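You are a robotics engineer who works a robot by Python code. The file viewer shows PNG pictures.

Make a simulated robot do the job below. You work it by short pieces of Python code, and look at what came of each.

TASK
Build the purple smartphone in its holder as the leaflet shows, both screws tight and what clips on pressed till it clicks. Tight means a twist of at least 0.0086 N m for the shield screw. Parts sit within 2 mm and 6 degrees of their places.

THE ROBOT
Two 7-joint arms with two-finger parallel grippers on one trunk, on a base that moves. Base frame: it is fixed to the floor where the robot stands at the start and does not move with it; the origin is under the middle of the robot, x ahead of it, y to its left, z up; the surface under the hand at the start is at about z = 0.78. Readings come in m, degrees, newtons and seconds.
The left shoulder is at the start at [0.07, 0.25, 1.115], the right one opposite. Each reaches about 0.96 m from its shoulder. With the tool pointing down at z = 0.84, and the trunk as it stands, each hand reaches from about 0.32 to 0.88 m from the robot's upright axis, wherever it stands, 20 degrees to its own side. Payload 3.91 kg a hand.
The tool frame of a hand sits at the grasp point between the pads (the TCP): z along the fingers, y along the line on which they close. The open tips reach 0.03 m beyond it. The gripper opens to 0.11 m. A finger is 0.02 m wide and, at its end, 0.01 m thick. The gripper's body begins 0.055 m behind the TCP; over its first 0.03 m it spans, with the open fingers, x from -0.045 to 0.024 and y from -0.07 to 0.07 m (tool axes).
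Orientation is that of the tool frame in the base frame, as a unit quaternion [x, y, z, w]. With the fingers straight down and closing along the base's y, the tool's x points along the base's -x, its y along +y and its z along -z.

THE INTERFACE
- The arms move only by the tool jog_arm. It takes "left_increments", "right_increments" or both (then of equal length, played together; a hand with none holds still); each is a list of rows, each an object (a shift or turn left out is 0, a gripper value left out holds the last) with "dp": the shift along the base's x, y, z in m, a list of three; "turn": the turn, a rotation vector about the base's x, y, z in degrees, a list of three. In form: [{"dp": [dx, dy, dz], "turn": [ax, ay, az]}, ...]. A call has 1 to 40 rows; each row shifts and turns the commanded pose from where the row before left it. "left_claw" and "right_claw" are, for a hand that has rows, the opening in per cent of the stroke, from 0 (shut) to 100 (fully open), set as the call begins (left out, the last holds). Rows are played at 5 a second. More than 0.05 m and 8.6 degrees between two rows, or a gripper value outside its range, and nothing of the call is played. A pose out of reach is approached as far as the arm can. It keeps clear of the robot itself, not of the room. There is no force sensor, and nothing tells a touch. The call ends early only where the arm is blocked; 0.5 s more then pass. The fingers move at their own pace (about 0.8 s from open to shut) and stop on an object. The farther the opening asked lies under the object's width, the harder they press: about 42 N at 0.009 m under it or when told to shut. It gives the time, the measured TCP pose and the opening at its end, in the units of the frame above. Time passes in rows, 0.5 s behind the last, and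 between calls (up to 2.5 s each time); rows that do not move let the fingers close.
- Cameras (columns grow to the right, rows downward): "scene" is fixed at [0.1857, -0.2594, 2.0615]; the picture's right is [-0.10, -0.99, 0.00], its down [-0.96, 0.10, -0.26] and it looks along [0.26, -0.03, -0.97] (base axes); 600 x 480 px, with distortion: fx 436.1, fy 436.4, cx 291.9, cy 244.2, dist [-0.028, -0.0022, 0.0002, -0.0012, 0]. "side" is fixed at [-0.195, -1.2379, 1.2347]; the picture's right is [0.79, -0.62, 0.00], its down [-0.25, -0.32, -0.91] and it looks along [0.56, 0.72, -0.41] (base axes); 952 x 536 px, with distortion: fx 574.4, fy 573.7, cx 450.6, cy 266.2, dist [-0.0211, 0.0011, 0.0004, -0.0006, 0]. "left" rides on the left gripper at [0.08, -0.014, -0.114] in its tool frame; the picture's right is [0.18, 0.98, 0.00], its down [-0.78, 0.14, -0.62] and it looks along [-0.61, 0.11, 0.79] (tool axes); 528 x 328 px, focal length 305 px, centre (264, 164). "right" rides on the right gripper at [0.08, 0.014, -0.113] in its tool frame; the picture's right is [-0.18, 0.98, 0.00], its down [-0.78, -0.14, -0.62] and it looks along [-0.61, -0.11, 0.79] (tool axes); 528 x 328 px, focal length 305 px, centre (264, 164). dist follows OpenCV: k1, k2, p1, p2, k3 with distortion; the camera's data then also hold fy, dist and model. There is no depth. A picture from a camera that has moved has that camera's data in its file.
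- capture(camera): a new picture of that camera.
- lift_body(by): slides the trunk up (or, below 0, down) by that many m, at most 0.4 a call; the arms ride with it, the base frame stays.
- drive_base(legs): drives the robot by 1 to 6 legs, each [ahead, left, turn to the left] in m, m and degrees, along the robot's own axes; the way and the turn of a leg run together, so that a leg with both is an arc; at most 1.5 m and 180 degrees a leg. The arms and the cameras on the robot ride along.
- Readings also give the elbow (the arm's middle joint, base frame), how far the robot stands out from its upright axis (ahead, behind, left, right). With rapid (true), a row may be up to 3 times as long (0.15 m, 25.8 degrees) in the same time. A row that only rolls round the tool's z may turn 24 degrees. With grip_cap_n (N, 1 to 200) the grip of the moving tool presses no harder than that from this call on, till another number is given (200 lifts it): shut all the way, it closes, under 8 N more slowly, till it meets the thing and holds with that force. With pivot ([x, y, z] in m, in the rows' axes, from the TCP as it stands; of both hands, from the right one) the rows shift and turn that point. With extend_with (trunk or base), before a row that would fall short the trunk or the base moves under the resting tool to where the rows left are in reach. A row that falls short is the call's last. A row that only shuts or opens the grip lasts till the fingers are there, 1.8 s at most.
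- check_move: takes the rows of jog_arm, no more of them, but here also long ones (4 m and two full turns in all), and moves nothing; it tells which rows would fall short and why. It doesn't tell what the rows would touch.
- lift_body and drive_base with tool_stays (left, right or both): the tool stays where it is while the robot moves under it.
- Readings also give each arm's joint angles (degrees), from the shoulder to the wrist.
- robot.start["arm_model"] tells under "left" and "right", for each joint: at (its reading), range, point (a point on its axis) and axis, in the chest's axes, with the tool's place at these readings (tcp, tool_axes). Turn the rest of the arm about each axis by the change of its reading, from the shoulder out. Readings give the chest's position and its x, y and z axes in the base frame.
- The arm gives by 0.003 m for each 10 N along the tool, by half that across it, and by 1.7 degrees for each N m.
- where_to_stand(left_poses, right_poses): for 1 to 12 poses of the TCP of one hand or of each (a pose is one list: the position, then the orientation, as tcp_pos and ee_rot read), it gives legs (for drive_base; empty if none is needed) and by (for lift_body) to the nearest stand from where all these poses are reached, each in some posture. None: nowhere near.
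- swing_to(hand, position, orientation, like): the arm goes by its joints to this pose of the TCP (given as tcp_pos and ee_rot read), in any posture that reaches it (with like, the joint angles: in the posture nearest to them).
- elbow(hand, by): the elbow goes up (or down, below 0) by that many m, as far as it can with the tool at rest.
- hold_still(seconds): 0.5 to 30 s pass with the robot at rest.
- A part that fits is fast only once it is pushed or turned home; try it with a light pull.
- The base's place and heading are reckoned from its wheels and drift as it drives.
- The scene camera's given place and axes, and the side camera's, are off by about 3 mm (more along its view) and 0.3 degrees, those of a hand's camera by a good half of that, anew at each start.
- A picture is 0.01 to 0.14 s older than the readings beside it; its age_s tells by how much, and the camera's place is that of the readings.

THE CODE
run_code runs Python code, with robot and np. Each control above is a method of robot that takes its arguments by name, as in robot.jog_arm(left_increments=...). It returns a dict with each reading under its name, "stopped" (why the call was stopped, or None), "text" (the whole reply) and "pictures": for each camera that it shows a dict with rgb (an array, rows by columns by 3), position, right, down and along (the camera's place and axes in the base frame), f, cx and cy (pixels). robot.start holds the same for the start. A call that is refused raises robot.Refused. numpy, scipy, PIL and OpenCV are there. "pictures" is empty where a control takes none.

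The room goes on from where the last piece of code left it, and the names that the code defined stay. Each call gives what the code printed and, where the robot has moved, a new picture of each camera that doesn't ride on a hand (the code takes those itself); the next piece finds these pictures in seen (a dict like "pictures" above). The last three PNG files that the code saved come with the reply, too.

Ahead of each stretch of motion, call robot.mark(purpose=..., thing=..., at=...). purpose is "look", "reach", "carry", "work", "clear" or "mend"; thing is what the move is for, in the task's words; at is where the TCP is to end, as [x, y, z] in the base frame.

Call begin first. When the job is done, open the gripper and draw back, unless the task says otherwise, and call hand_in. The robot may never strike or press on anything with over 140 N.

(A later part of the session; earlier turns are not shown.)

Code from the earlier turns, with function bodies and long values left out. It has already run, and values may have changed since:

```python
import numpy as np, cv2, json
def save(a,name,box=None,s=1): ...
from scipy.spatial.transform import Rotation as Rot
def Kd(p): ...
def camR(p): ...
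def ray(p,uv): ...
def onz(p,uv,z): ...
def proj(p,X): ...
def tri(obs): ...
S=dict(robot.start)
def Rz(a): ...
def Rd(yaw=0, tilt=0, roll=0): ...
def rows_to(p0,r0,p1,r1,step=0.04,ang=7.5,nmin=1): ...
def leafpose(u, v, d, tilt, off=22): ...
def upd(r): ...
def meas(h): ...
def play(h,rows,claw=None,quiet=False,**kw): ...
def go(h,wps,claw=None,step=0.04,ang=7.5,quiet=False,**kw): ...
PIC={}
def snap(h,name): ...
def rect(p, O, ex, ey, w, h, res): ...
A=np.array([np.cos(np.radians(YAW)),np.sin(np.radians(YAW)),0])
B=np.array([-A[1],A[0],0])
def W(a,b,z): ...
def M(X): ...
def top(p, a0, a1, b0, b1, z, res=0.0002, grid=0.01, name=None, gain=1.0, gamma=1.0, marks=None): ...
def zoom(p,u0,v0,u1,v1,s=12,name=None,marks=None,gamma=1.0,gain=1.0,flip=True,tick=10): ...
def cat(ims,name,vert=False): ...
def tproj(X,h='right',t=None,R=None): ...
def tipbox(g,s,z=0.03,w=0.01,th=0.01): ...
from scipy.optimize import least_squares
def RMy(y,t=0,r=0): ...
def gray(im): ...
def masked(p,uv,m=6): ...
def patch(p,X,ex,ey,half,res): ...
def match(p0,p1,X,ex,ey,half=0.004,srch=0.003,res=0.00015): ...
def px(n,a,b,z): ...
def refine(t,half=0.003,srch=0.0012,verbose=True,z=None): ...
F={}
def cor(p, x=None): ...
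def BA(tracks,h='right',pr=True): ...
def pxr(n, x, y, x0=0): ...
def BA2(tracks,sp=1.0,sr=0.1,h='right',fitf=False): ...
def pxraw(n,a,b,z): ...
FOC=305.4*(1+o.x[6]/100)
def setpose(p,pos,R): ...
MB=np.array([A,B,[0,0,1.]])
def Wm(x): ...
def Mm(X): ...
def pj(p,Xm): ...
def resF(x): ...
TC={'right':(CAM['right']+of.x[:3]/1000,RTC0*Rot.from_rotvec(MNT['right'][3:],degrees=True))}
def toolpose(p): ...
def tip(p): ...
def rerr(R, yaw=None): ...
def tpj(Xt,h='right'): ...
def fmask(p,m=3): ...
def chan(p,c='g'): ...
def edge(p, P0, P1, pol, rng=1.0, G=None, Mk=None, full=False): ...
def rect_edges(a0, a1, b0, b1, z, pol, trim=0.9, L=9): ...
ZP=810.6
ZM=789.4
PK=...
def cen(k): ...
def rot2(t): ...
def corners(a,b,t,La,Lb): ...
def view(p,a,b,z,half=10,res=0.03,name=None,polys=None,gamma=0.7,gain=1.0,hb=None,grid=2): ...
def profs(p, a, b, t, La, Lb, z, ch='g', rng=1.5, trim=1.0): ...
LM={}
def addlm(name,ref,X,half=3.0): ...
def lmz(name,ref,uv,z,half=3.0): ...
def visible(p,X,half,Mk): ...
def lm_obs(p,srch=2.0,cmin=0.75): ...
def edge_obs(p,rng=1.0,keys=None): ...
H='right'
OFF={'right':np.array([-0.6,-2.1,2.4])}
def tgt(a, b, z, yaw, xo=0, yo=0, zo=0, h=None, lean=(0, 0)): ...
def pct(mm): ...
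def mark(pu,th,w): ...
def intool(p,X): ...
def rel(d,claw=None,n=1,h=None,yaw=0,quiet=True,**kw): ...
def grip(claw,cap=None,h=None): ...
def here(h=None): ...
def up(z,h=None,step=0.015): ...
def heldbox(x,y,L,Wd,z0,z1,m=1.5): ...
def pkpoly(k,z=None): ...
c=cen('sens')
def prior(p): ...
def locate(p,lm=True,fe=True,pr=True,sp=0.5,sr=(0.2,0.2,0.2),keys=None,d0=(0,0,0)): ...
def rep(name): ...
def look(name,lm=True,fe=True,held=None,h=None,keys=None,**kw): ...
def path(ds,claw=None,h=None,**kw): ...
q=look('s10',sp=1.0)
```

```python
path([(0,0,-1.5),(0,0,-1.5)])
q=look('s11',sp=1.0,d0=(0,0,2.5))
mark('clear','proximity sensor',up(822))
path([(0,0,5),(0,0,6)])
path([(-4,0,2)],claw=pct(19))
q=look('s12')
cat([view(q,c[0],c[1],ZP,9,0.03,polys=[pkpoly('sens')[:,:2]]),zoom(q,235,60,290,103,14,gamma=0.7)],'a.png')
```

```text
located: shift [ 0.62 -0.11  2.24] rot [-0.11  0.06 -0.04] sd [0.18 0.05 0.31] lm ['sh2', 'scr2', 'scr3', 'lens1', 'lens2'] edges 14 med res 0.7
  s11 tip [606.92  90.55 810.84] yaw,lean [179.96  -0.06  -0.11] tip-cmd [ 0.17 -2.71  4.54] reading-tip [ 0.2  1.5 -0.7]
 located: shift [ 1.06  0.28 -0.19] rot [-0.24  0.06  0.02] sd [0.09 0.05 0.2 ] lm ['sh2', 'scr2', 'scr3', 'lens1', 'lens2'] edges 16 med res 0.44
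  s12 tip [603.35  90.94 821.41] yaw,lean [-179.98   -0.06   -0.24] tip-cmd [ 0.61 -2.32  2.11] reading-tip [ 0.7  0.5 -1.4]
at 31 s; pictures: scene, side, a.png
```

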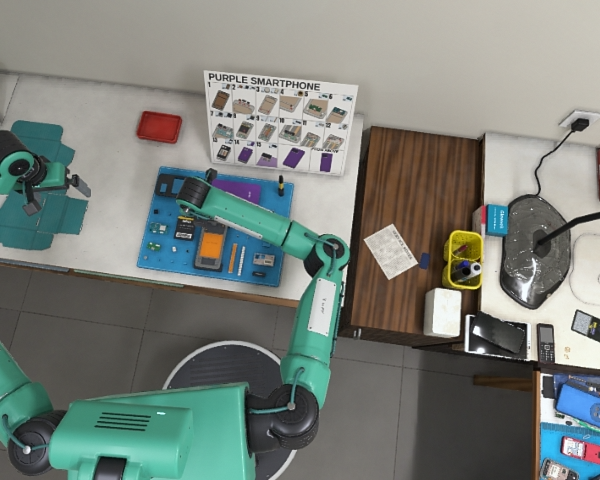

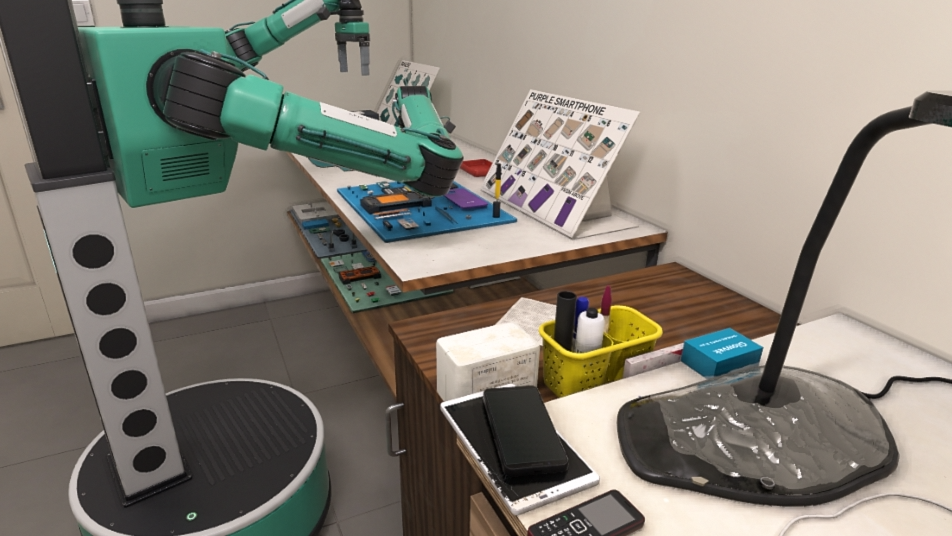

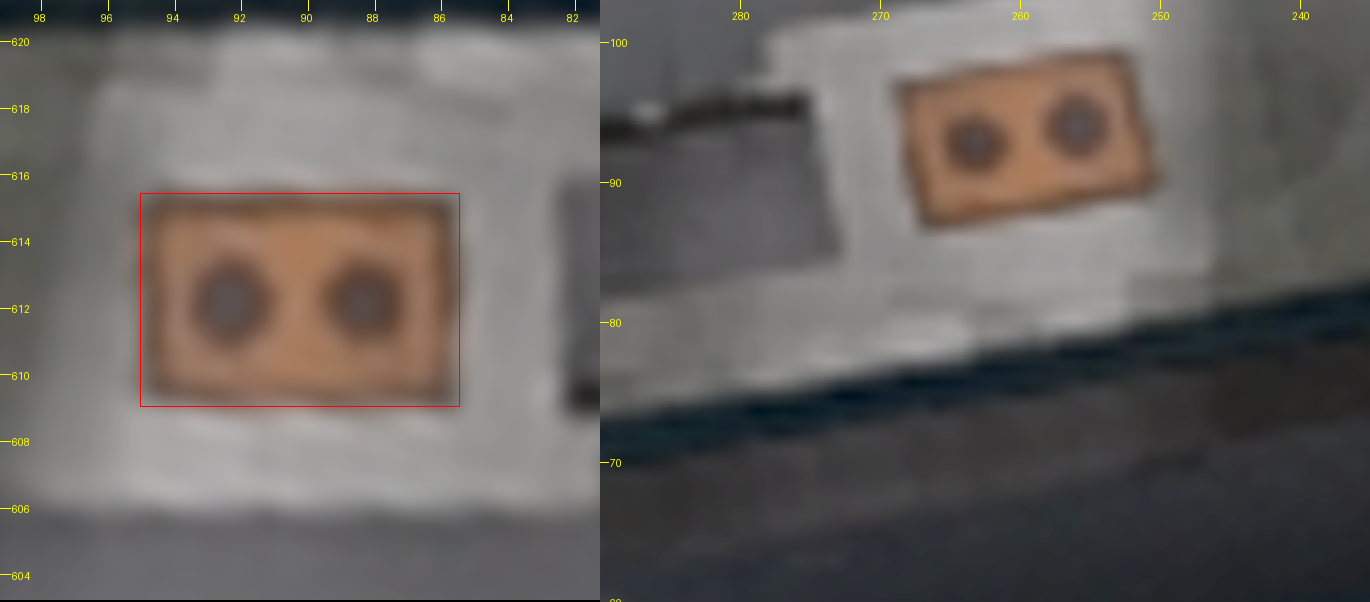

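```python
HM={'phone':(466,622,37,113,810.6),'holder':(462,630,32,118,805),'bat':(546,621,143,202,800),'board':(555,590,218,282,798),'cover':(676,753,-38,118,800.9),'mid':(676,750,130,287,800),
    'shield':(501,535,-113,-54,798.9),'flexO':(465,556,4,18,799),'flexW':(460,552,-22,-10,799),'spk':(466,482,-95,-54,801),'chg':(500,524,232,275,798)}
def surf(p,uv):
    for k,(a0,a1,b0,b1,z) in sorted(HM.items(),key=lambda t:-t[1][4]):
        X=Mm(onz(p,uv,z/1000))
        if a0<=X[0]<=a1 and b0<=X[1]<=b1: return X
    return Mm(onz(p,uv,ZM/1000))
def relloc(p,ref,pr=True,apply=True):
    Mk=fmask(ref,7)|fmask(p,7)
    for s in(p,ref):
        if s.get('held') is not None: cv2.fillConvexPoly(Mk,cv2.convexHull(np.round(s['held']).astype('i4')),1)
    Mk=cv2.dilate(Mk,np.ones((5,5),'u1')); Mk[:6]=1;Mk[:,:6]=1;Mk[:,-6:]=1
    g0=cv2.GaussianBlur(gray(ref['rgb']),(0,0),0.7); g1=cv2.GaussianBlur(gray(p['rgb']),(0,0),0.7)
    nrm=lambda g:np.clip(128+40*(g-cv2.GaussianBlur(g,(0,0),5))/np.sqrt(cv2.GaussianBlur((g-cv2.GaussianBlur(g,(0,0),5))**2,(0,0),6)+20),0,255).astype('u1')
    u0=cv2.goodFeaturesToTrack(g0,200,0.01,6,mask=1-Mk)[:,0]; X=np.array([surf(ref,u) for u in u0])
    ok=(X[:,0]>450)&(X[:,0]<775)&(X[:,1]>-138)&(X[:,1]<290); u0=u0[ok]; X=X[ok]
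    pc=dict(p); pc['off']=tip(ref)-Mm(ref['cmd'][0]+ref['cmd'][1].apply([0,0,0.03])); pos0,R0_,tp=prior(pc); setpose(pc,pos0,R0_); pc['f']=FOC
    dR0=toolpose(ref)[1]*ref['cmd'][1].inv(); pos0=tp+dR0.apply(pos0-tp); R0_=dR0.as_matrix()@R0_; setpose(pc,pos0,R0_)
    u1,st,er=cv2.calcOpticalFlowPyrLK(nrm(g0),nrm(g1),u0,pj(pc,X).astype('f4'),winSize=(9,9),maxLevel=1,flags=cv2.OPTFLOW_USE_INITIAL_FLOW,criteria=(3,50,0.001))
    ok=st[:,0]>0; X=X[ok];u1=u1[ok]
    def pose(x):
        dR=Rot.from_rotvec(x[3:]@MB,degrees=True); return tp+Wm(x[:3])+dR.apply(pos0-tp),dR.as_matrix()@R0_
    def f(x):
        setpose(pc,*pose(x)); return np.r_[((pj(pc,X)-u1)/0.12).ravel(),x[:3]/1.5,x[3:]/0.3]
    x=least_squares(f,np.zeros(6),loss='soft_l1').x; o=least_squares(f,x,loss='cauchy'); setpose(pc,*pose(o.x))
    if pr: print(' rel: n',len(X),'med',np.median(np.abs(o.fun)).round(2),'tip',tip(pc).round(2),'lean',rerr(toolpose(pc)[1]).round(2),'moved',(tip(pc)-tip(ref)).round(2),'slack',o.x[:3].round(2))
    if apply: setpose(p,*pose(o.x)); p['f']=FOC; p['d']=tip(p)-Mm(p['cmd'][0]+p['cmd'][1].apply([0,0,0.03]))
    return pc
for n in ['s3','s4','s5','s6','s7','s10','s11','s12']:
    print(n,tip(PIC[n]).round(2),end=''); relloc(PIC[n],PIC['s9'],apply=False)
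relloc(PIC['s2'],PIC['s1'],apply=False);
```

```text
s3 [607.23  90.37 814.73] rel: n 146 med 0.59 tip [607.5   90.38 815.3 ] lean [179.95   0.12   0.08] moved [ 0.45 -0.25  0.41] slack [0.35 0.65 0.61]
s4 [607.53  89.51 812.37] rel: n 146 med 0.5 tip [607.69  89.5  812.66] lean [179.96   0.06   0.07] moved [ 0.63 -1.13 -2.23] slack [ 0.23 -0.13  0.17]
s5 [607.59  89.97 812.55] rel: n 146 med 0.86 tip [607.77  89.93 812.89] lean [179.95  -0.42  -0.04] moved [ 0.72 -0.7  -2.01] slack [ 0.32 -0.45  0.39]
s6 [607.68  90.54 810.83] rel: n 146 med 0.87 tip [607.92  90.56 811.27] lean [179.93  -0.36  -0.04] moved [ 0.86 -0.07 -3.62] slack [ 0.46 -0.07  0.98]
s7 [607.4   90.29 809.97] rel: n 141 med 0.9 tip [607.67  90.31 810.54] lean [179.97  -0.38  -0.06] moved [ 0.62 -0.32 -4.35] slack [ 0.22 -0.32  0.25]
s10 [606.51  90.   811.83] rel: n 151 med 0.63 tip [606.64  89.99 812.  ] lean [180.    -0.04  -0.12] moved [-0.42 -0.64 -2.89] slack [ 0.48 -0.64  0.61]
s11 [606.92  90.55 810.84] rel: n 151 med 0.76 tip [606.99  90.55 810.94] lean [180.    -0.05  -0.07] moved [-0.07 -0.08 -3.95] slack [ 0.83 -0.08  2.55]
s12 [603.35  90.94 821.41] rel: n 136 med 0.88 tip [603.35  90.91 821.56] lean [179.94  -0.01  -0.19] moved [-3.71  0.28  6.67] slack [1.19 0.28 0.17]
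 rel: n 89 med 1.43 tip [ 560.89 -109.96  791.11] lean [-72.4   -0.38  -0.55] moved [ 0.14  0.33 -3.33] slack [0.14 0.33 0.57]
at 31 s; pictures: none, as the robot has not moved
```

```python
from scipy.sparse import lil_matrix
TR_={k:dict(t) for k,t in F.items()}
def addtrack(k,ref,X,half,names,cmin=0.75,srch=1.5):
    X=np.array(X,float); t=TR_.setdefault(k,{})
    if ref not in t: t[ref]=pj(PIC[ref],X)
    X=Mm(onz(PIC[ref],t[ref],X[2]/1000))
    for n in names:
        if n in t or not visible(PIC[n],X,half,fmask(PIC[n],2)): continue
        Y,c=match(PIC[ref],PIC[n],Wm(X),-B,-A,half/1000,srch/1000,0.0001)
        if c>cmin: t[n]=pj(PIC[n],Mm(Y))
    print(k,list(t),end='; ')
names=['M1','M2','M3','M4','s1','s2','s3','s9','s12']
for k,(X,ref,hf) in LM.items(): addtrack(k,ref,X,hf,names)
addtrack('sens','M4',[559.1,-105.1,792],3.5,['s1'])
addtrack('bossR','M2',[599.7,51.6,813],2,names); addtrack('bossL','M2',Mm(onz(PIC['M2'],F['bossL']['M2'],0.8125)),2,names)
for k,uv in [('scrA',(527-1063/3,327-829/3)),('scrB',(527-1229/3,327-797/3))]:
    addtrack(k,'M2',Mm(onz(PIC['M2'],uv,0.797)),1.6,names,0.6,2.5)
for k,uv in [('ion',(527-145/3,327-870/3)),('mah',(527-215/3,327-937/3))]:
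    addtrack(k,'M2',Mm(onz(PIC['M2'],uv,0.800)),6,names,0.7,4)
for k,X in [('c1',[606.06,45.85,ZP]),('c2',[608.14,56.2,ZP]),('c3',[616.55,64.58,ZP]),('c4',[616.03,68.09,ZP]),('c5',[573.2,46,ZP]),('c6',[608.14,64.58,ZP])]:
    addtrack(k,'M3',X,1.5,names,0.85)
print()
def BA3(T,fixplane={},pr=True):
    T={k:t for k,t in T.items() if len(t)>1}; keys=list(T); names=sorted({n for t in T.values() for n in t}); N=len(names)
    X0=np.array([Mm(tri([(PIC[n],uv) for n,uv in T[k].items()])[0]) for k in keys])
    idx={n:([j for j,k in enumerate(keys) if n in T[k]],np.array([T[k][n] for k in keys if n in T[k]])) for n in names}
    t0,Rc0=TC['right']; raw={n:cor(PIC[n]) for n in names}
    def cams(x):
        Q={}; t=t0+x[3:6]/1000; Rc=Rc0*Rot.from_rotvec(x[6:9],degrees=True)
        for i,n in enumerate(names):
            d=x[13+6*i:19+6*i]; p=PIC[n]
            if 'cmd' in p: xc,R=p['cmd']; tp=xc+R.apply([0,0,0.03])+Wm(x[:3]+d[:3])
            else: xc,R=toolpose(raw[n]); tp=xc+R.apply([0,0,0.03])+Wm(d[:3]*2)
            R=Rot.from_rotvec(d[3:]@MB,degrees=True)*R
            Q[n]=(tp+R.apply(t-[0,0,0.03]),(R*Rc).as_matrix(),FOC*(1+x[9]/100))
        return Q
    def f(x):
        Q=cams(x); X=x[13+6*N:].reshape(-1,3); r=[]
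        for n in names:
            o,R,ff=Q[n]; Xc=(Wm(X[idx[n][0]])-o)@R; r.append(((Xc[:,:2]/Xc[:,2:]*ff+[264,164]-idx[n][1])/(0.4 if n=='S0' else 0.2)).ravel())
            r.append((Mm(o-raw[n]['position'])-x[10:13])/1.0)
        for grp,sd in fixplane.values():
            z=X[[keys.index(k) for k in grp if k in keys],2]; r.append((z-z.mean())/sd)
        d=x[13:13+6*N].reshape(-1,6)
        return np.r_[np.concatenate(r),x[3:6]/[0.5,0.5,0.15],x[6:9]/0.08,x[9]/0.3,x[10:13]/1.0,(d[:,:3]/[0.45,0.45,0.35]).ravel(),(d[:,3:]/0.18).ravel()]
    o=least_squares(f,np.r_[OFF['right'],np.zeros(10+6*N),X0.ravel()],loss='soft_l1',max_nfev=40)
    Q=cams(o.x); X=dict(zip(keys,o.x[13+6*N:].reshape(-1,3)))
    if pr:
        print('off',o.x[:3].round(2),'tc',o.x[3:9].round(2),'f%',o.x[9].round(2),'reading bias',o.x[10:13].round(2),'cost',o.cost.round(1),len(o.fun)-len(o.x))
        for i,n in enumerate(names): print(' ',n,o.x[13+6*i:19+6*i].round(2))
        for k in keys: print(k,X[k].round(1),max(np.abs((lambda c:c[:2]/c[2]*Q[n][2]+[264,164]-uv)((Wm(X[k])-Q[n][0])@Q[n][1])).max() for n,uv in T[k].items()).round(1),end=' | ')
    return o,X,Q
PL={'mat':(['speck','scr','scr2','scr3'],0.05),'top':(['pk','pkc','c1','c2','c3','c4','c5','c6'],0.1),'sh':(['sh1','sh2','bar1','bar2'],0.1),'lens':(['lens1','lens2'],0.1),'boss':(['bossL','bossR'],0.1),'scr':(['scrA','scrB'],0.1)}
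o3,X3,Q3=BA3(TR_,PL)
```

```text
sh1 ['M4', 'S0', 's1', 's2']; sh2 ['M4', 'S0', 's3', 's9', 's12']; scam ['M1', 'M2', 'M4', 'S0', 's1', 's2']; speck ['M2', 'M4', 's1', 's2']; scr2 ['M4', 'M2', 'S0', 's3', 's9', 's12']; scr3 ['M2', 'S0', 's9']; fcam ['M1', 'M2', 'M3']; ear ['M1', 'M3']; lens1 ['M2', 'S0', 's3', 's9', 's12']; lens2 ['M2', 'M1', 'S0', 's3', 's9', 's12']; lcd ['M3', 'S0']; lark ['M3', 'S0']; bar1 ['M4', 's1', 's2']; bar2 ['M4', 's1', 's2']; sens ['M4', 'S0', 's1']; bossR ['M2', 'M3', 's3', 's9', 's12']; bossL ['M2', 'S0']; scrA ['M2']; scrB ['M2']; ion ['M2', 's3', 's9', 's12']; mah ['M2', 's3', 's9', 's12']; c1 ['M3', 'M2', 's3', 's9', 's12']; c2 ['M3', 's3', 's9', 's12']; c3 ['M3', 's3', 's9', 's12']; c4 ['M3', 's3', 's9', 's12']; c5 ['M3']; c6 ['M3', 's3', 's9', 's12']; 
code36:44: RuntimeWarning: Mean of empty slice.
  z=X[[keys.index(k) for k in grp if k in keys],2]; r.append((z-z.mean())/sd)
numpy/_core/_methods.py:144: RuntimeWarning: invalid value encountered in scalar divide
  ret = ret.dtype.type(ret / rcount)
off [-0.3  -1.81  2.17] tc [ 0.31 -0.18  0.   -0.02  0.02  0.  ] f% -0.13 reading bias [-0.29 -0.03  0.09] cost 25.3 164
  M1 [ 0.24  0.11 -0.26  0.06 -0.01 -0.04]
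  M2 [-0.17 -0.15  0.69  0.09 -0.16 -0.08]
  M3 [ 0.24 -0.1   0.3  -0.12 -0.04  0.09]
  M4 [-0.4   0.22 -0.38 -0.01 -0.05  0.31]
  S0 [ 0.12  0.01 -0.02 -0.04 -0.02 -0.03]
  s1 [-0.13 -0.17 -0.04 -0.05  0.09 -0.05]
  s12 [ 0.91 -0.07 -0.28 -0.16  0.06 -0.02]
  s2 [0.01 0.21 0.43 0.01 0.13 0.14]
  s3 [ 0.02  0.29  0.18  0.11 -0.12 -0.04]
  s9 [-0.32 -0.34 -0.34 -0.12  0.01 -0.01]
bossR [599.7  52.  812.3] 0.1 | fcam [645.9  -2.1 792.9] 0.1 | scam [668.3 -87.7 794.6] 0.1 | speck [612.2 -70.4 788.9] 0.2 | ear [661.   -0.1 790.9] 0.0 | scr [680.3 125.9 788.9] 0.1 | pk [612.2  75.9 810. ] 0.0 | lcd [544.3  75.9 807.6] 0.3 | lark [712.   -8.6 800.5] 0.1 | sh1 [ 527.3 -107.6  798.5] 0.2 | sh2 [508.4 -59.9 798.5] 0.2 | sens [ 559.3 -104.7  791.4] 0.1 | scr2 [553.6 -58.7 788.9] 0.3 | scr3 [569.7 -22.4 788.9] 0.2 | lens2 [646.8 100.4 790.8] 0.1 | lens1 [641.5 115.2 790.8] 0.2 | bossL [580.8  99.8 812.3] 0.4 | pkc [605.5  46.3 810. ] 0.1 | blk [564.  -83.4 794.8] 0.0 | bar1 [ 515.  -103.6  798.5] 0.1 | bar2 [515.  -87.6 798.5] 0.1 | ion [600.6 165.5 800.2] 0.1 | mah [587.1 151.4 800.2] 0.0 | c1 [606.2  46.3 810. ] 0.2 | c2 [608.2  56.8 810.1] 0.2 | c3 [616.5  65.2 810.1] 0.1 | c4 [616.   68.7 810.1] 0.1 | c6 [608.3  65.  810. ] 0.2 |
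at 31 s; pictures: none, as the robot has not moved
```

```python
FOC=FOC*(1+o3.x[9]/100); TC['right']=(TC['right'][0]+o3.x[3:6]/1000,TC['right'][1]*Rot.from_rotvec(o3.x[6:9],degrees=True)); OFF['right']=o3.x[:3].copy()
for n,(pos,R,ff) in Q3.items(): setpose(PIC[n],pos,R); PIC[n]['f']=FOC
ZP=810.05; ZM=788.9
for k in list(LM): LM[k]=(Mm(onz(PIC[LM[k][1]],TR_[k][LM[k][1]],X3[k][2]/1000)),LM[k][1],LM[k][2])
for k,ref,hf in [('ion','M2',6),('mah','M2',6),('bossR','M2',2),('bossL','M2',2)]: lmz(k,ref,TR_[k][ref],X3[k][2],hf)
PK0=PK; PK={}
for k,v in PK0.items():
    v=[v[0]+0.05,v[1]+0.05,v[2]+0.5,v[3]+0.5]; al={}
    for n in ['M2','M3','s9','s12']:
        if k=='sens' and n[0]=='s': continue
        p=PIC[n]; Mk=fmask(p,2); G=chan(p,'b'); out={}
        for nm,P0,P1,pol in rect_edges(*v,ZP,1):
            if k=='main' and nm[0]=='b' and 583<(P0[0]+P1[0])/2<599: continue
            e=edge(p,P0,P1,pol,0.6,G,Mk)
            if e and e[1]>15: c_=(P0+P1)/2+e[0]*e[2]; out.setdefault(nm,[]).append(float(c_[0] if nm[0]=='a' else c_[1]))
        for nm in out: al.setdefault(nm,[]).append(round(float(np.median(out[nm])),2))
    PK[k]=[float(np.mean(al[nm])) if nm in al else v[i] for i,nm in enumerate(['a0','a1','b0','b1'])]
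    print(k,al,cen(k).round(2),round(PK[k][1]-PK[k][0],2),round(PK[k][3]-PK[k][2],2))
FE={}
for k,v in PK.items():
    if k!='sens': FE[k]=[e[1:] for e in rect_edges(*v,ZP,1) if not(k=='main' and e[0][0]=='b' and 583<(e[1][0]+e[2][0])/2<599)]
for k in HM: HM[k]=HM[k][:4]+(HM[k][4]-0.5,)
print('ear');profs(PIC['M1'],661,-0.1,-2.5,7,14,791.2,'r');profs(PIC['M3'],661,-0.1,-2.5,7,14,791.2,'r')
cat([view(PIC[n],653,-1,791.5,14,0.04,polys=[corners(661,-0.1,-2.5,7,14),corners(645.9,-2.1,43,8,8)]) for n in ['M1','M3']],'a.png')
```

```text
sens {'a1': [615.45], 'b0': [86.15, 85.96], 'a0': [609.04], 'b1': [95.75]} [612.24  90.9 ] 6.41 9.69
ear {'a1': [615.95, 616.21, 616.16, 616.15], 'a0': [608.56, 608.62, 608.83], 'b1': [83.15, 83.0], 'b0': [68.62, 68.67]} [612.39  75.86] 7.45 14.43
fcam {'a1': [616.72, 616.63, 616.71], 'b0': [56.73, 56.71, 56.65], 'a0': [608.18, 608.29, 608.34], 'b1': [65.11, 65.16, 65.11]} [612.48  60.91] 8.42 8.43
main {'a1': [606.03, 606.13, 606.14, 606.2], 'b0': [46.27, 46.39, 46.16, 46.11], 'a0': [573.71, 573.95, 574.05, 574.01], 'b1': [105.69]} [590.03  75.96] 32.19 59.46
bat {'a1': [572.25, 572.53, 572.42, 572.39], 'b0': [46.66, 46.89, 46.73, 46.74], 'a0': [500.44], 'b1': [105.18]} [536.42  75.97] 71.96 58.43
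chg {'a1': [496.77], 'b0': [55.8], 'a0': [476.64], 'b1': [95.85]} [486.7   75.82] 20.13 40.05
ant {'a1': [494.75], 'b0': [97.87], 'a0': [480.53], 'b1': [106.29]} [487.64 102.08] 14.22 8.42
vib {'a1': [496.37], 'b0': [43.96], 'a0': [486.14], 'b1': [54.2]} [491.26  49.08] 10.23 10.24
mic {'a1': [483.41], 'b0': [46.42], 'a0': [476.27], 'b1': [53.65]} [479.84  50.04] 7.14 7.23
ear
   +a slope -0.37 [(-1.32, 105), (-0.21, -115)]
   -b slope -0.22 [(-1.35, 54), (-0.24, -115)]
   -a slope 0.33 [(-1.35, 90), (0.03, -158)]
   +b slope 0.14 [(-1.35, 63), (-0.3, -114)]
   +a slope -0.53 [(-1.29, 83), (-0.12, -97)]
   -b slope -0.72 [(-1.32, 51), (0.18, -78)]
   -a slope 0.49 [(-1.29, 91), (0.09, -149)]
   +b slope 0.64 [(-0.36, -94)]
at 31 s; pictures: a.png
```

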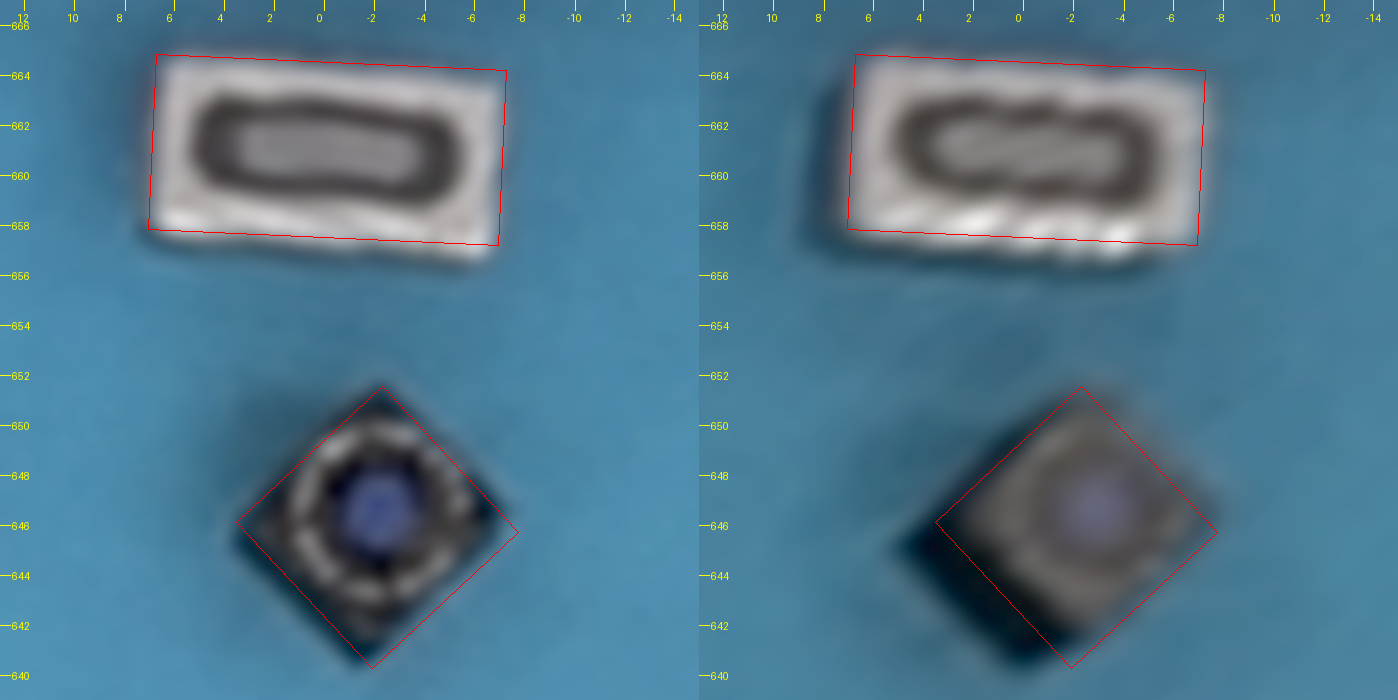

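```python
w=tgt(660.9,-0.1,795.5,-182.5,4.2)
mark('reach','earpiece',w)
go(H,[tgt(650,15,820,-182,4.2),tgt(660.9,-0.1,808,-182.5,4.2),w+(0.007,)])
q=look('e1')
print(intool(q,[660.9,-0.1,790.9]),S['right_elbow'])
profs(q,660.9,-0.1,-2.5,6.85,13.5,790.9,'r')
cat([zoom(q,215,60,305,135,9,None,gamma=0.7),view(q,656,-0.1,790.9,13,0.04,polys=[corners(660.9,-0.1,-2.5,6.85,13.5)])],'a.png')
```

```text
right t 33.0 pos [ 0.6375 -0.1578  0.8248] err mm [-1.  -2.9  1.5] rot err [ 0.24  0.08 -0.03] gap 0.0191 stopped None
 located: shift [ 0.01 -1.01 -0.68] rot [0.1  0.02 0.16] sd [0.13 0.13 0.19] lm ['scam', 'ear', 'lens1', 'lens2'] edges 0 med res 0.32
  e1 tip [656.71  -0.92 794.82] yaw,lean [177.66  -0.02   0.1 ] tip-cmd [-0.29 -2.82  1.49] reading-tip [-0.3  0.5  0.5]
[ 4.1517 -0.987  33.9172] [0.3953, -0.4407, 0.9745]
   +a slope 0.49 [(-1.41, 27), (-0.54, -78)]
   -b slope 0.07 [(-1.35, 22), (-0.06, -74)]
   -a slope -0.53 [(-1.02, 45), (0.15, -68)]
   +b slope -0.16 [(-0.99, 27), (0.15, -72)]
at 33 s; pictures: scene, side, a.png
```

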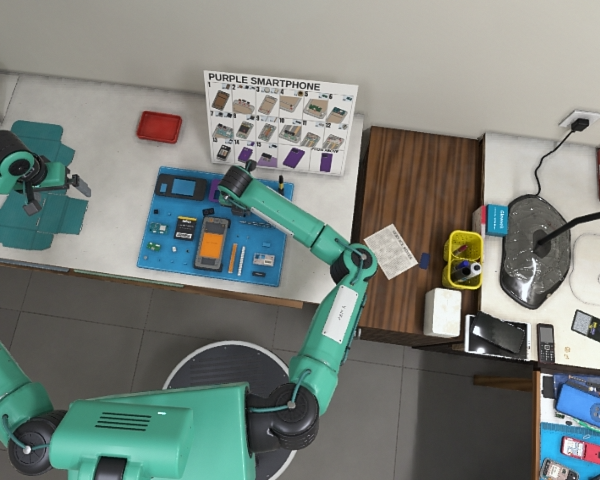

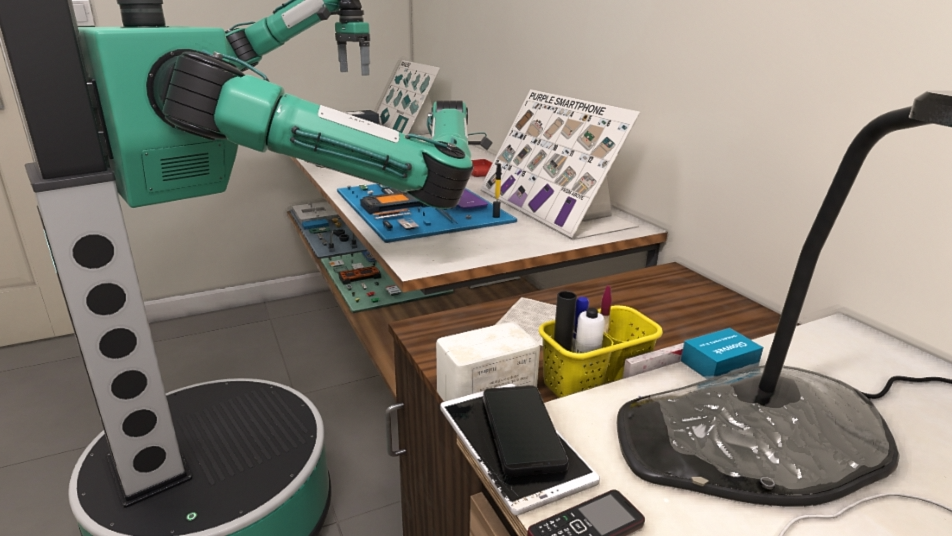

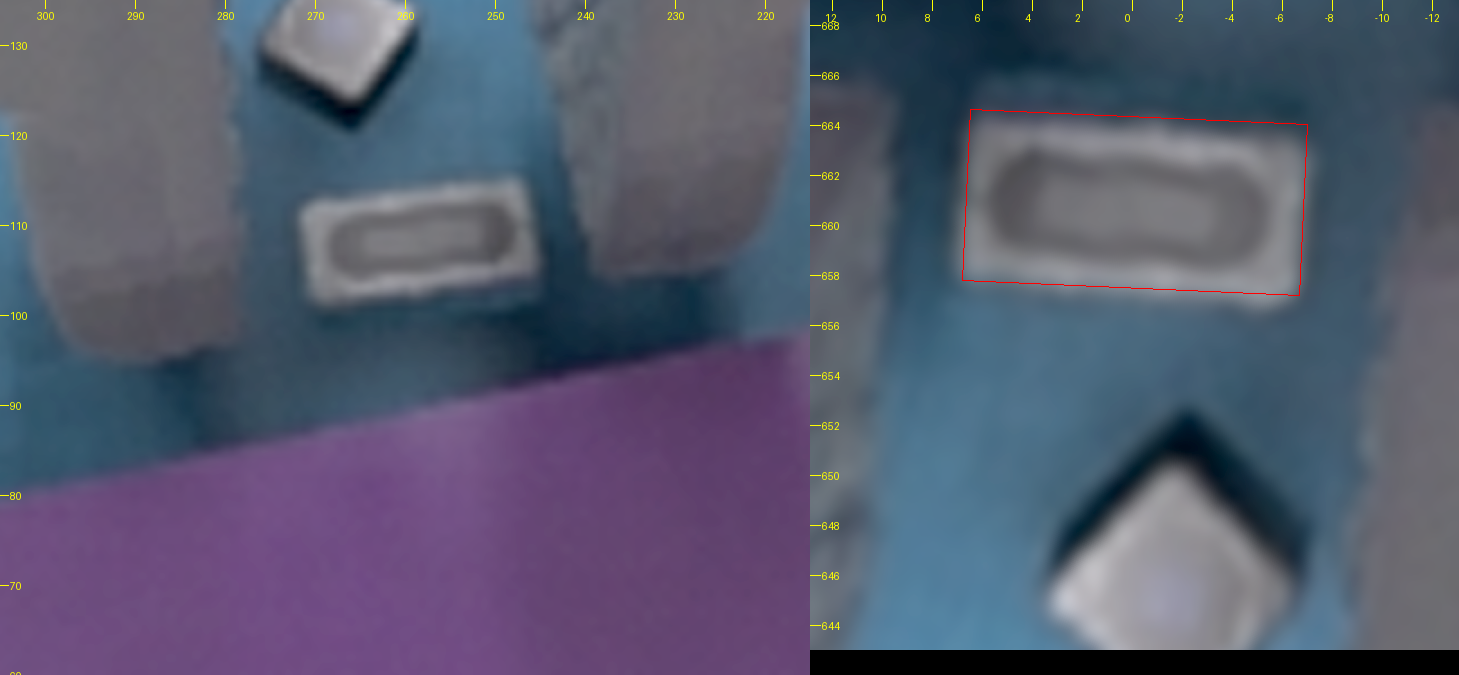

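```python
rel([0,1.0,-5.0],n=2)
grip(0,8)
LM.pop('ear')
OFF['right']=np.array([-0.3,-2.4,2.1])
q=look('e2',held=heldbox(4.2,0,7,14,28.5,31.2)); relloc(q,PIC['e1'],apply=False)
zt=791.3
profs(q,660.9,-0.1,-2.5,6.85,13.5,zt,'r')
cat([zoom(q,215,70,305,145,9,None,gamma=0.7),view(q,656,-0.1,zt,13,0.04,polys=[corners(660.9,-0.1,-2.5,6.85,13.5)])],'a.png')
```

```text
gap 0.0136 t 34.5
 located: shift [ 0.41  0.47 -0.56] rot [0.12 0.02 0.14] sd [0.13 0.21 0.2 ] lm ['scam', 'lens1', 'lens2'] edges 0 med res 0.19
  e2 tip [657.11   0.96 789.87] yaw,lean [177.64  -0.02   0.12] tip-cmd [ 0.11 -1.93  1.54] reading-tip [-0.2 -0.1 -0. ]
 rel: n 86 med 2.53 tip [657.2    1.04 789.79] lean [177.67  -0.06   0.12] moved [ 0.48  1.96 -5.03] slack [ 0.48  0.96 -0.03]
   +a slope 0.51 [(-1.29, 31), (-0.18, -56)]
   -b slope 0.06 [(-1.02, -33), (0.03, 8)]
   -a slope -0.56 [(-1.32, 29), (-0.12, -49)]
   +b slope -0.15 [(-1.26, -8), (-0.87, -9), (0.69, 16), (1.32, -15)]
at 35 s; pictures: scene, side, a.png
```

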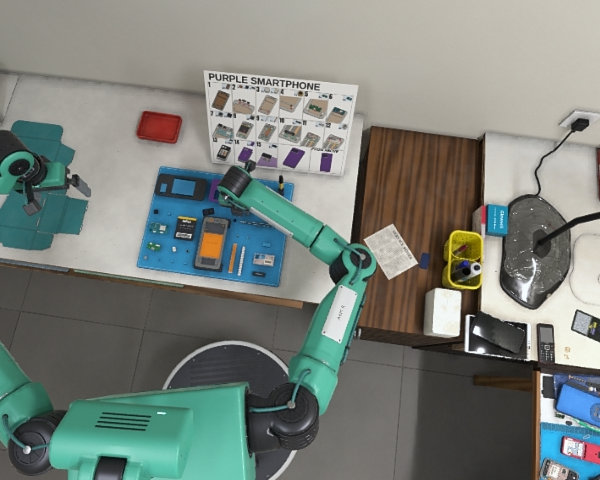

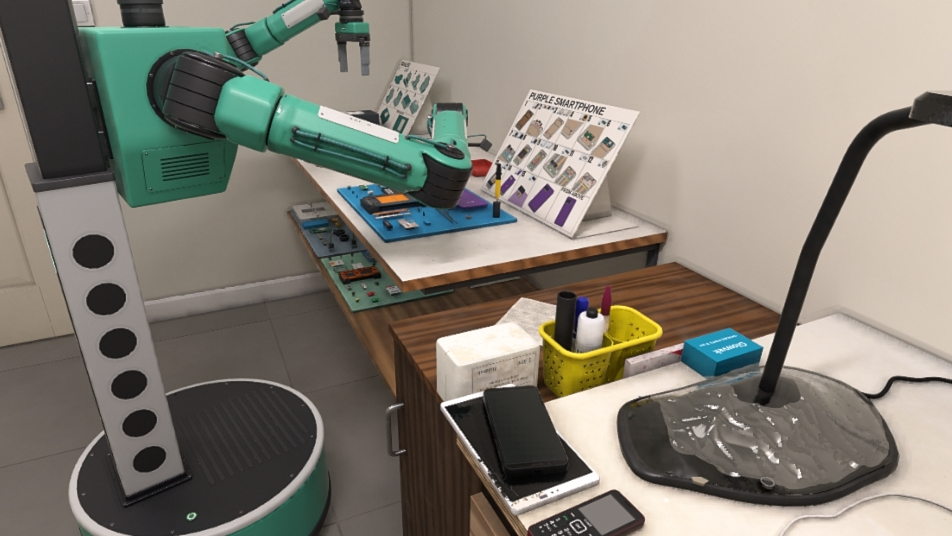

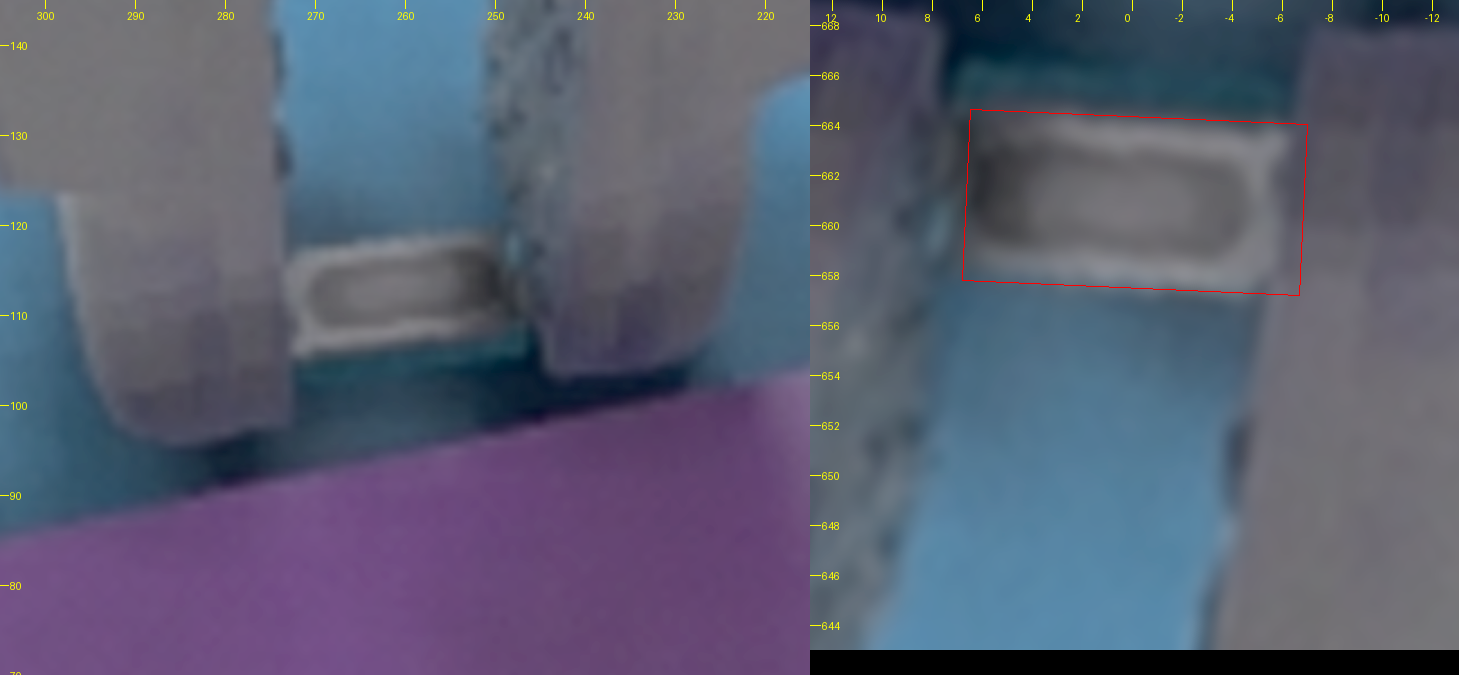

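```python
c=cen('ear'); HB=heldbox(3.7,0,7,14,28.5,31.1)
OFF['right']=np.array([-0.3,-2.2,2.0])
w=tgt(c[0]-0.1,c[1],812.3,-180,3.72)
mark('carry','earpiece',w)
go(H,[up(818),tgt(c[0],c[1],818,-180,3.72),w+(0.004,)])
q=look('e3',held=HB)
def check(q,c,La,Lb,ztop,ch='r',th=0,name='a.png',pk=None,half=10):
    zt=tip(q)[2]+30-ztop; print(' top z',zt.round(2))
    profs(q,c[0],c[1],th,La,Lb,zt,ch)
    cat([view(q,c[0],c[1],zt,half,half/330,polys=[corners(c[0],c[1],th,La,Lb)]),view(q,c[0],c[1],ZP,half,half/330,polys=[pkpoly(pk)[:,:2]] if pk else None)],name)
check(q,c,7,14,28.55,pk='ear')
```

```text
right t 36.3 pos [ 0.6093 -0.0703  0.8411] err mm [-0.6 -0.9  0.8] rot err [ 0.15  0.33 -0.21] gap 0.0135 stopped None
 located: shift [ 0.58  0.46 -0.08] rot [-0.04  0.03 -0.16] sd [0.1  0.13 0.18] lm ['scr2', 'scr3', 'lens1', 'lens2', 'ion', 'mah'] edges 0 med res 0.32
  e3 tip [609.16  76.32 812.22] yaw,lean [179.84  -0.03  -0.04] tip-cmd [ 0.28 -1.74  1.92] reading-tip [-0.2  1.7 -0.1]
 top z 813.67
   +a slope 0.51 [(-0.84, 33), (0.87, -60)]
   -b slope 0.06 [(-1.23, -28)]
   -a slope -0.56 [(-0.75, 70), (0.84, -74)]
   +b slope -0.16 [(-0.87, 7), (-0.06, 26), (0.66, -21), (1.35, 8)]
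at 36 s; pictures: scene, side, a.png
```

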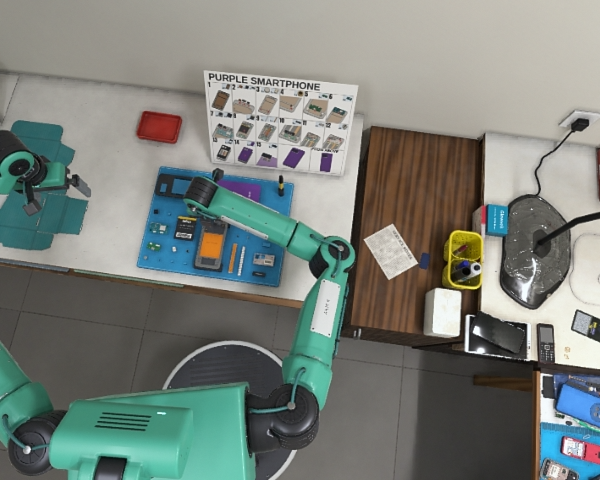

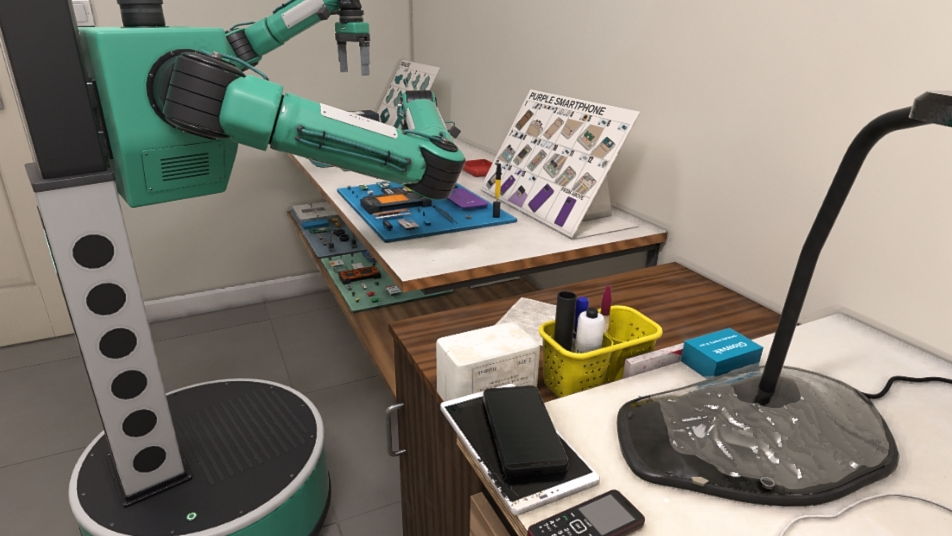

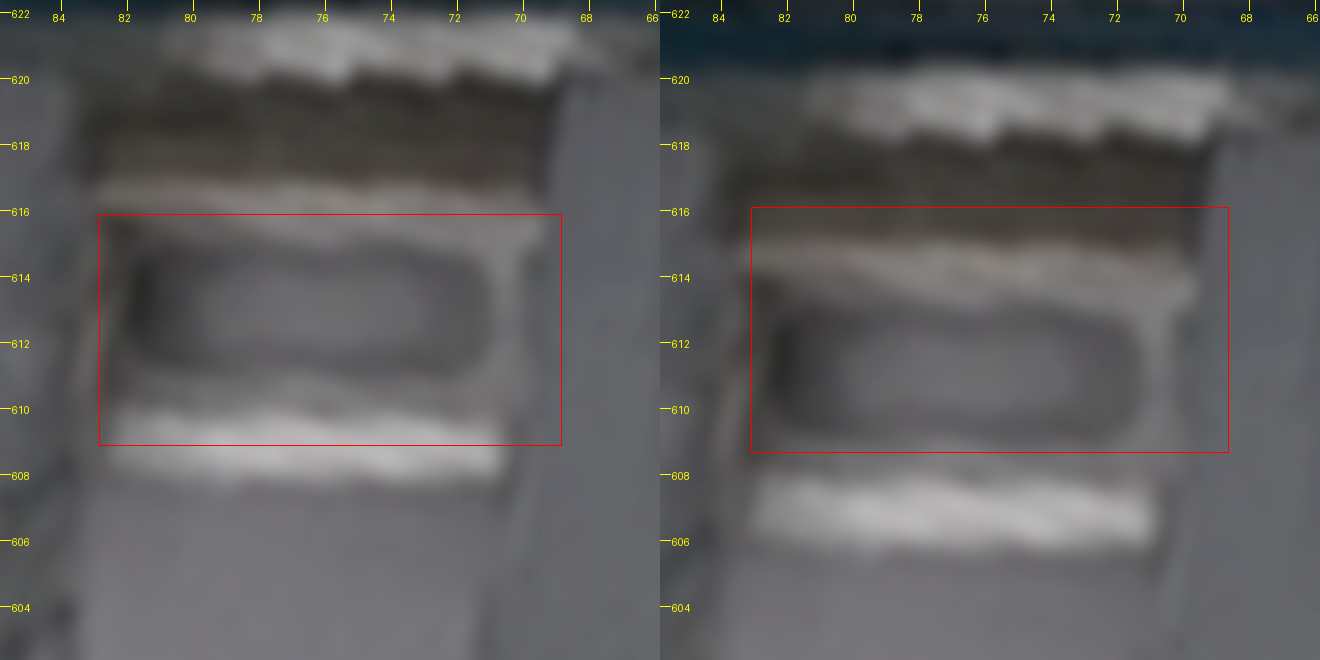

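```python
def edgeline(names,axis,val,lo,hi,z,pol,ch='r',rng=1.2,L=8):
    # a straight edge (axis 0: at a=val, running along b): its place in each picture, and the view's slope
    rows=[]
    for n in names:
        p=PIC[n]; Mk=fmask(p,2); G=chan(p,ch); vs=[]; cam=Mm(p['position'])
        for s in np.arange(lo,hi-L+0.01,L):
            P0,P1=((val,s+L,z),(val,s,z)) if axis==0 else ((s,val,z),(s+L,val,z))
            e=edge(p,P0,P1,pol,rng,G,Mk)
            if e and e[1]>15: vs.append(val+e[0])
        if vs: rows.append((n,round(float(np.median(vs)),2),len(vs),round(float(np.std(vs)),2),round(float((cam[axis]-val)/(cam[2]-z)),2)))
    return rows
ns=['M2','M3','s3','s9','s12']
print('top',edgeline(ns,0,621.2,48,104,811,-1))
print('right',edgeline(ns,1,38.6,480,612,811,1))
print('left',edgeline(ns,1,113.2,480,612,811,-1))
print('bottom',edgeline(ns,0,467,48,104,811,1))
q=PIC['e3']; Mk=fmask(q,3); im=q['rgb'].copy(); im[cv2.Canny(Mk*255,50,100)>0]=(255,0,0)
zoom(im,150,50,380,210,6,'a.png',gamma=0.8)
view(PIC['s12'],590,76,811,40,0.07,'b.png',hb=48,grid=5)
```

```text
top [('M2', 621.12, 3, 0.01, -0.56), ('M3', 621.12, 5, 0.01, -0.28), ('s3', 620.87, 7, 0.03, 0.44), ('s9', 620.84, 7, 0.03, 0.44), ('s12', 620.89, 7, 0.04, 0.4)]
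right [('M2', 38.82, 5, 0.02, 0.16), ('M3', 38.72, 8, 0.02, 0.55), ('s3', 38.73, 7, 0.14, 0.24), ('s9', 38.76, 7, 0.07, 0.25), ('s12', 38.69, 8, 0.04, 0.24)]
left [('M2', 113.07, 4, 0.01, -0.32)]
bottom [('M3', 467.31, 7, 0.04, 0.72)]
at 36 s; pictures: a.png, b.png
```

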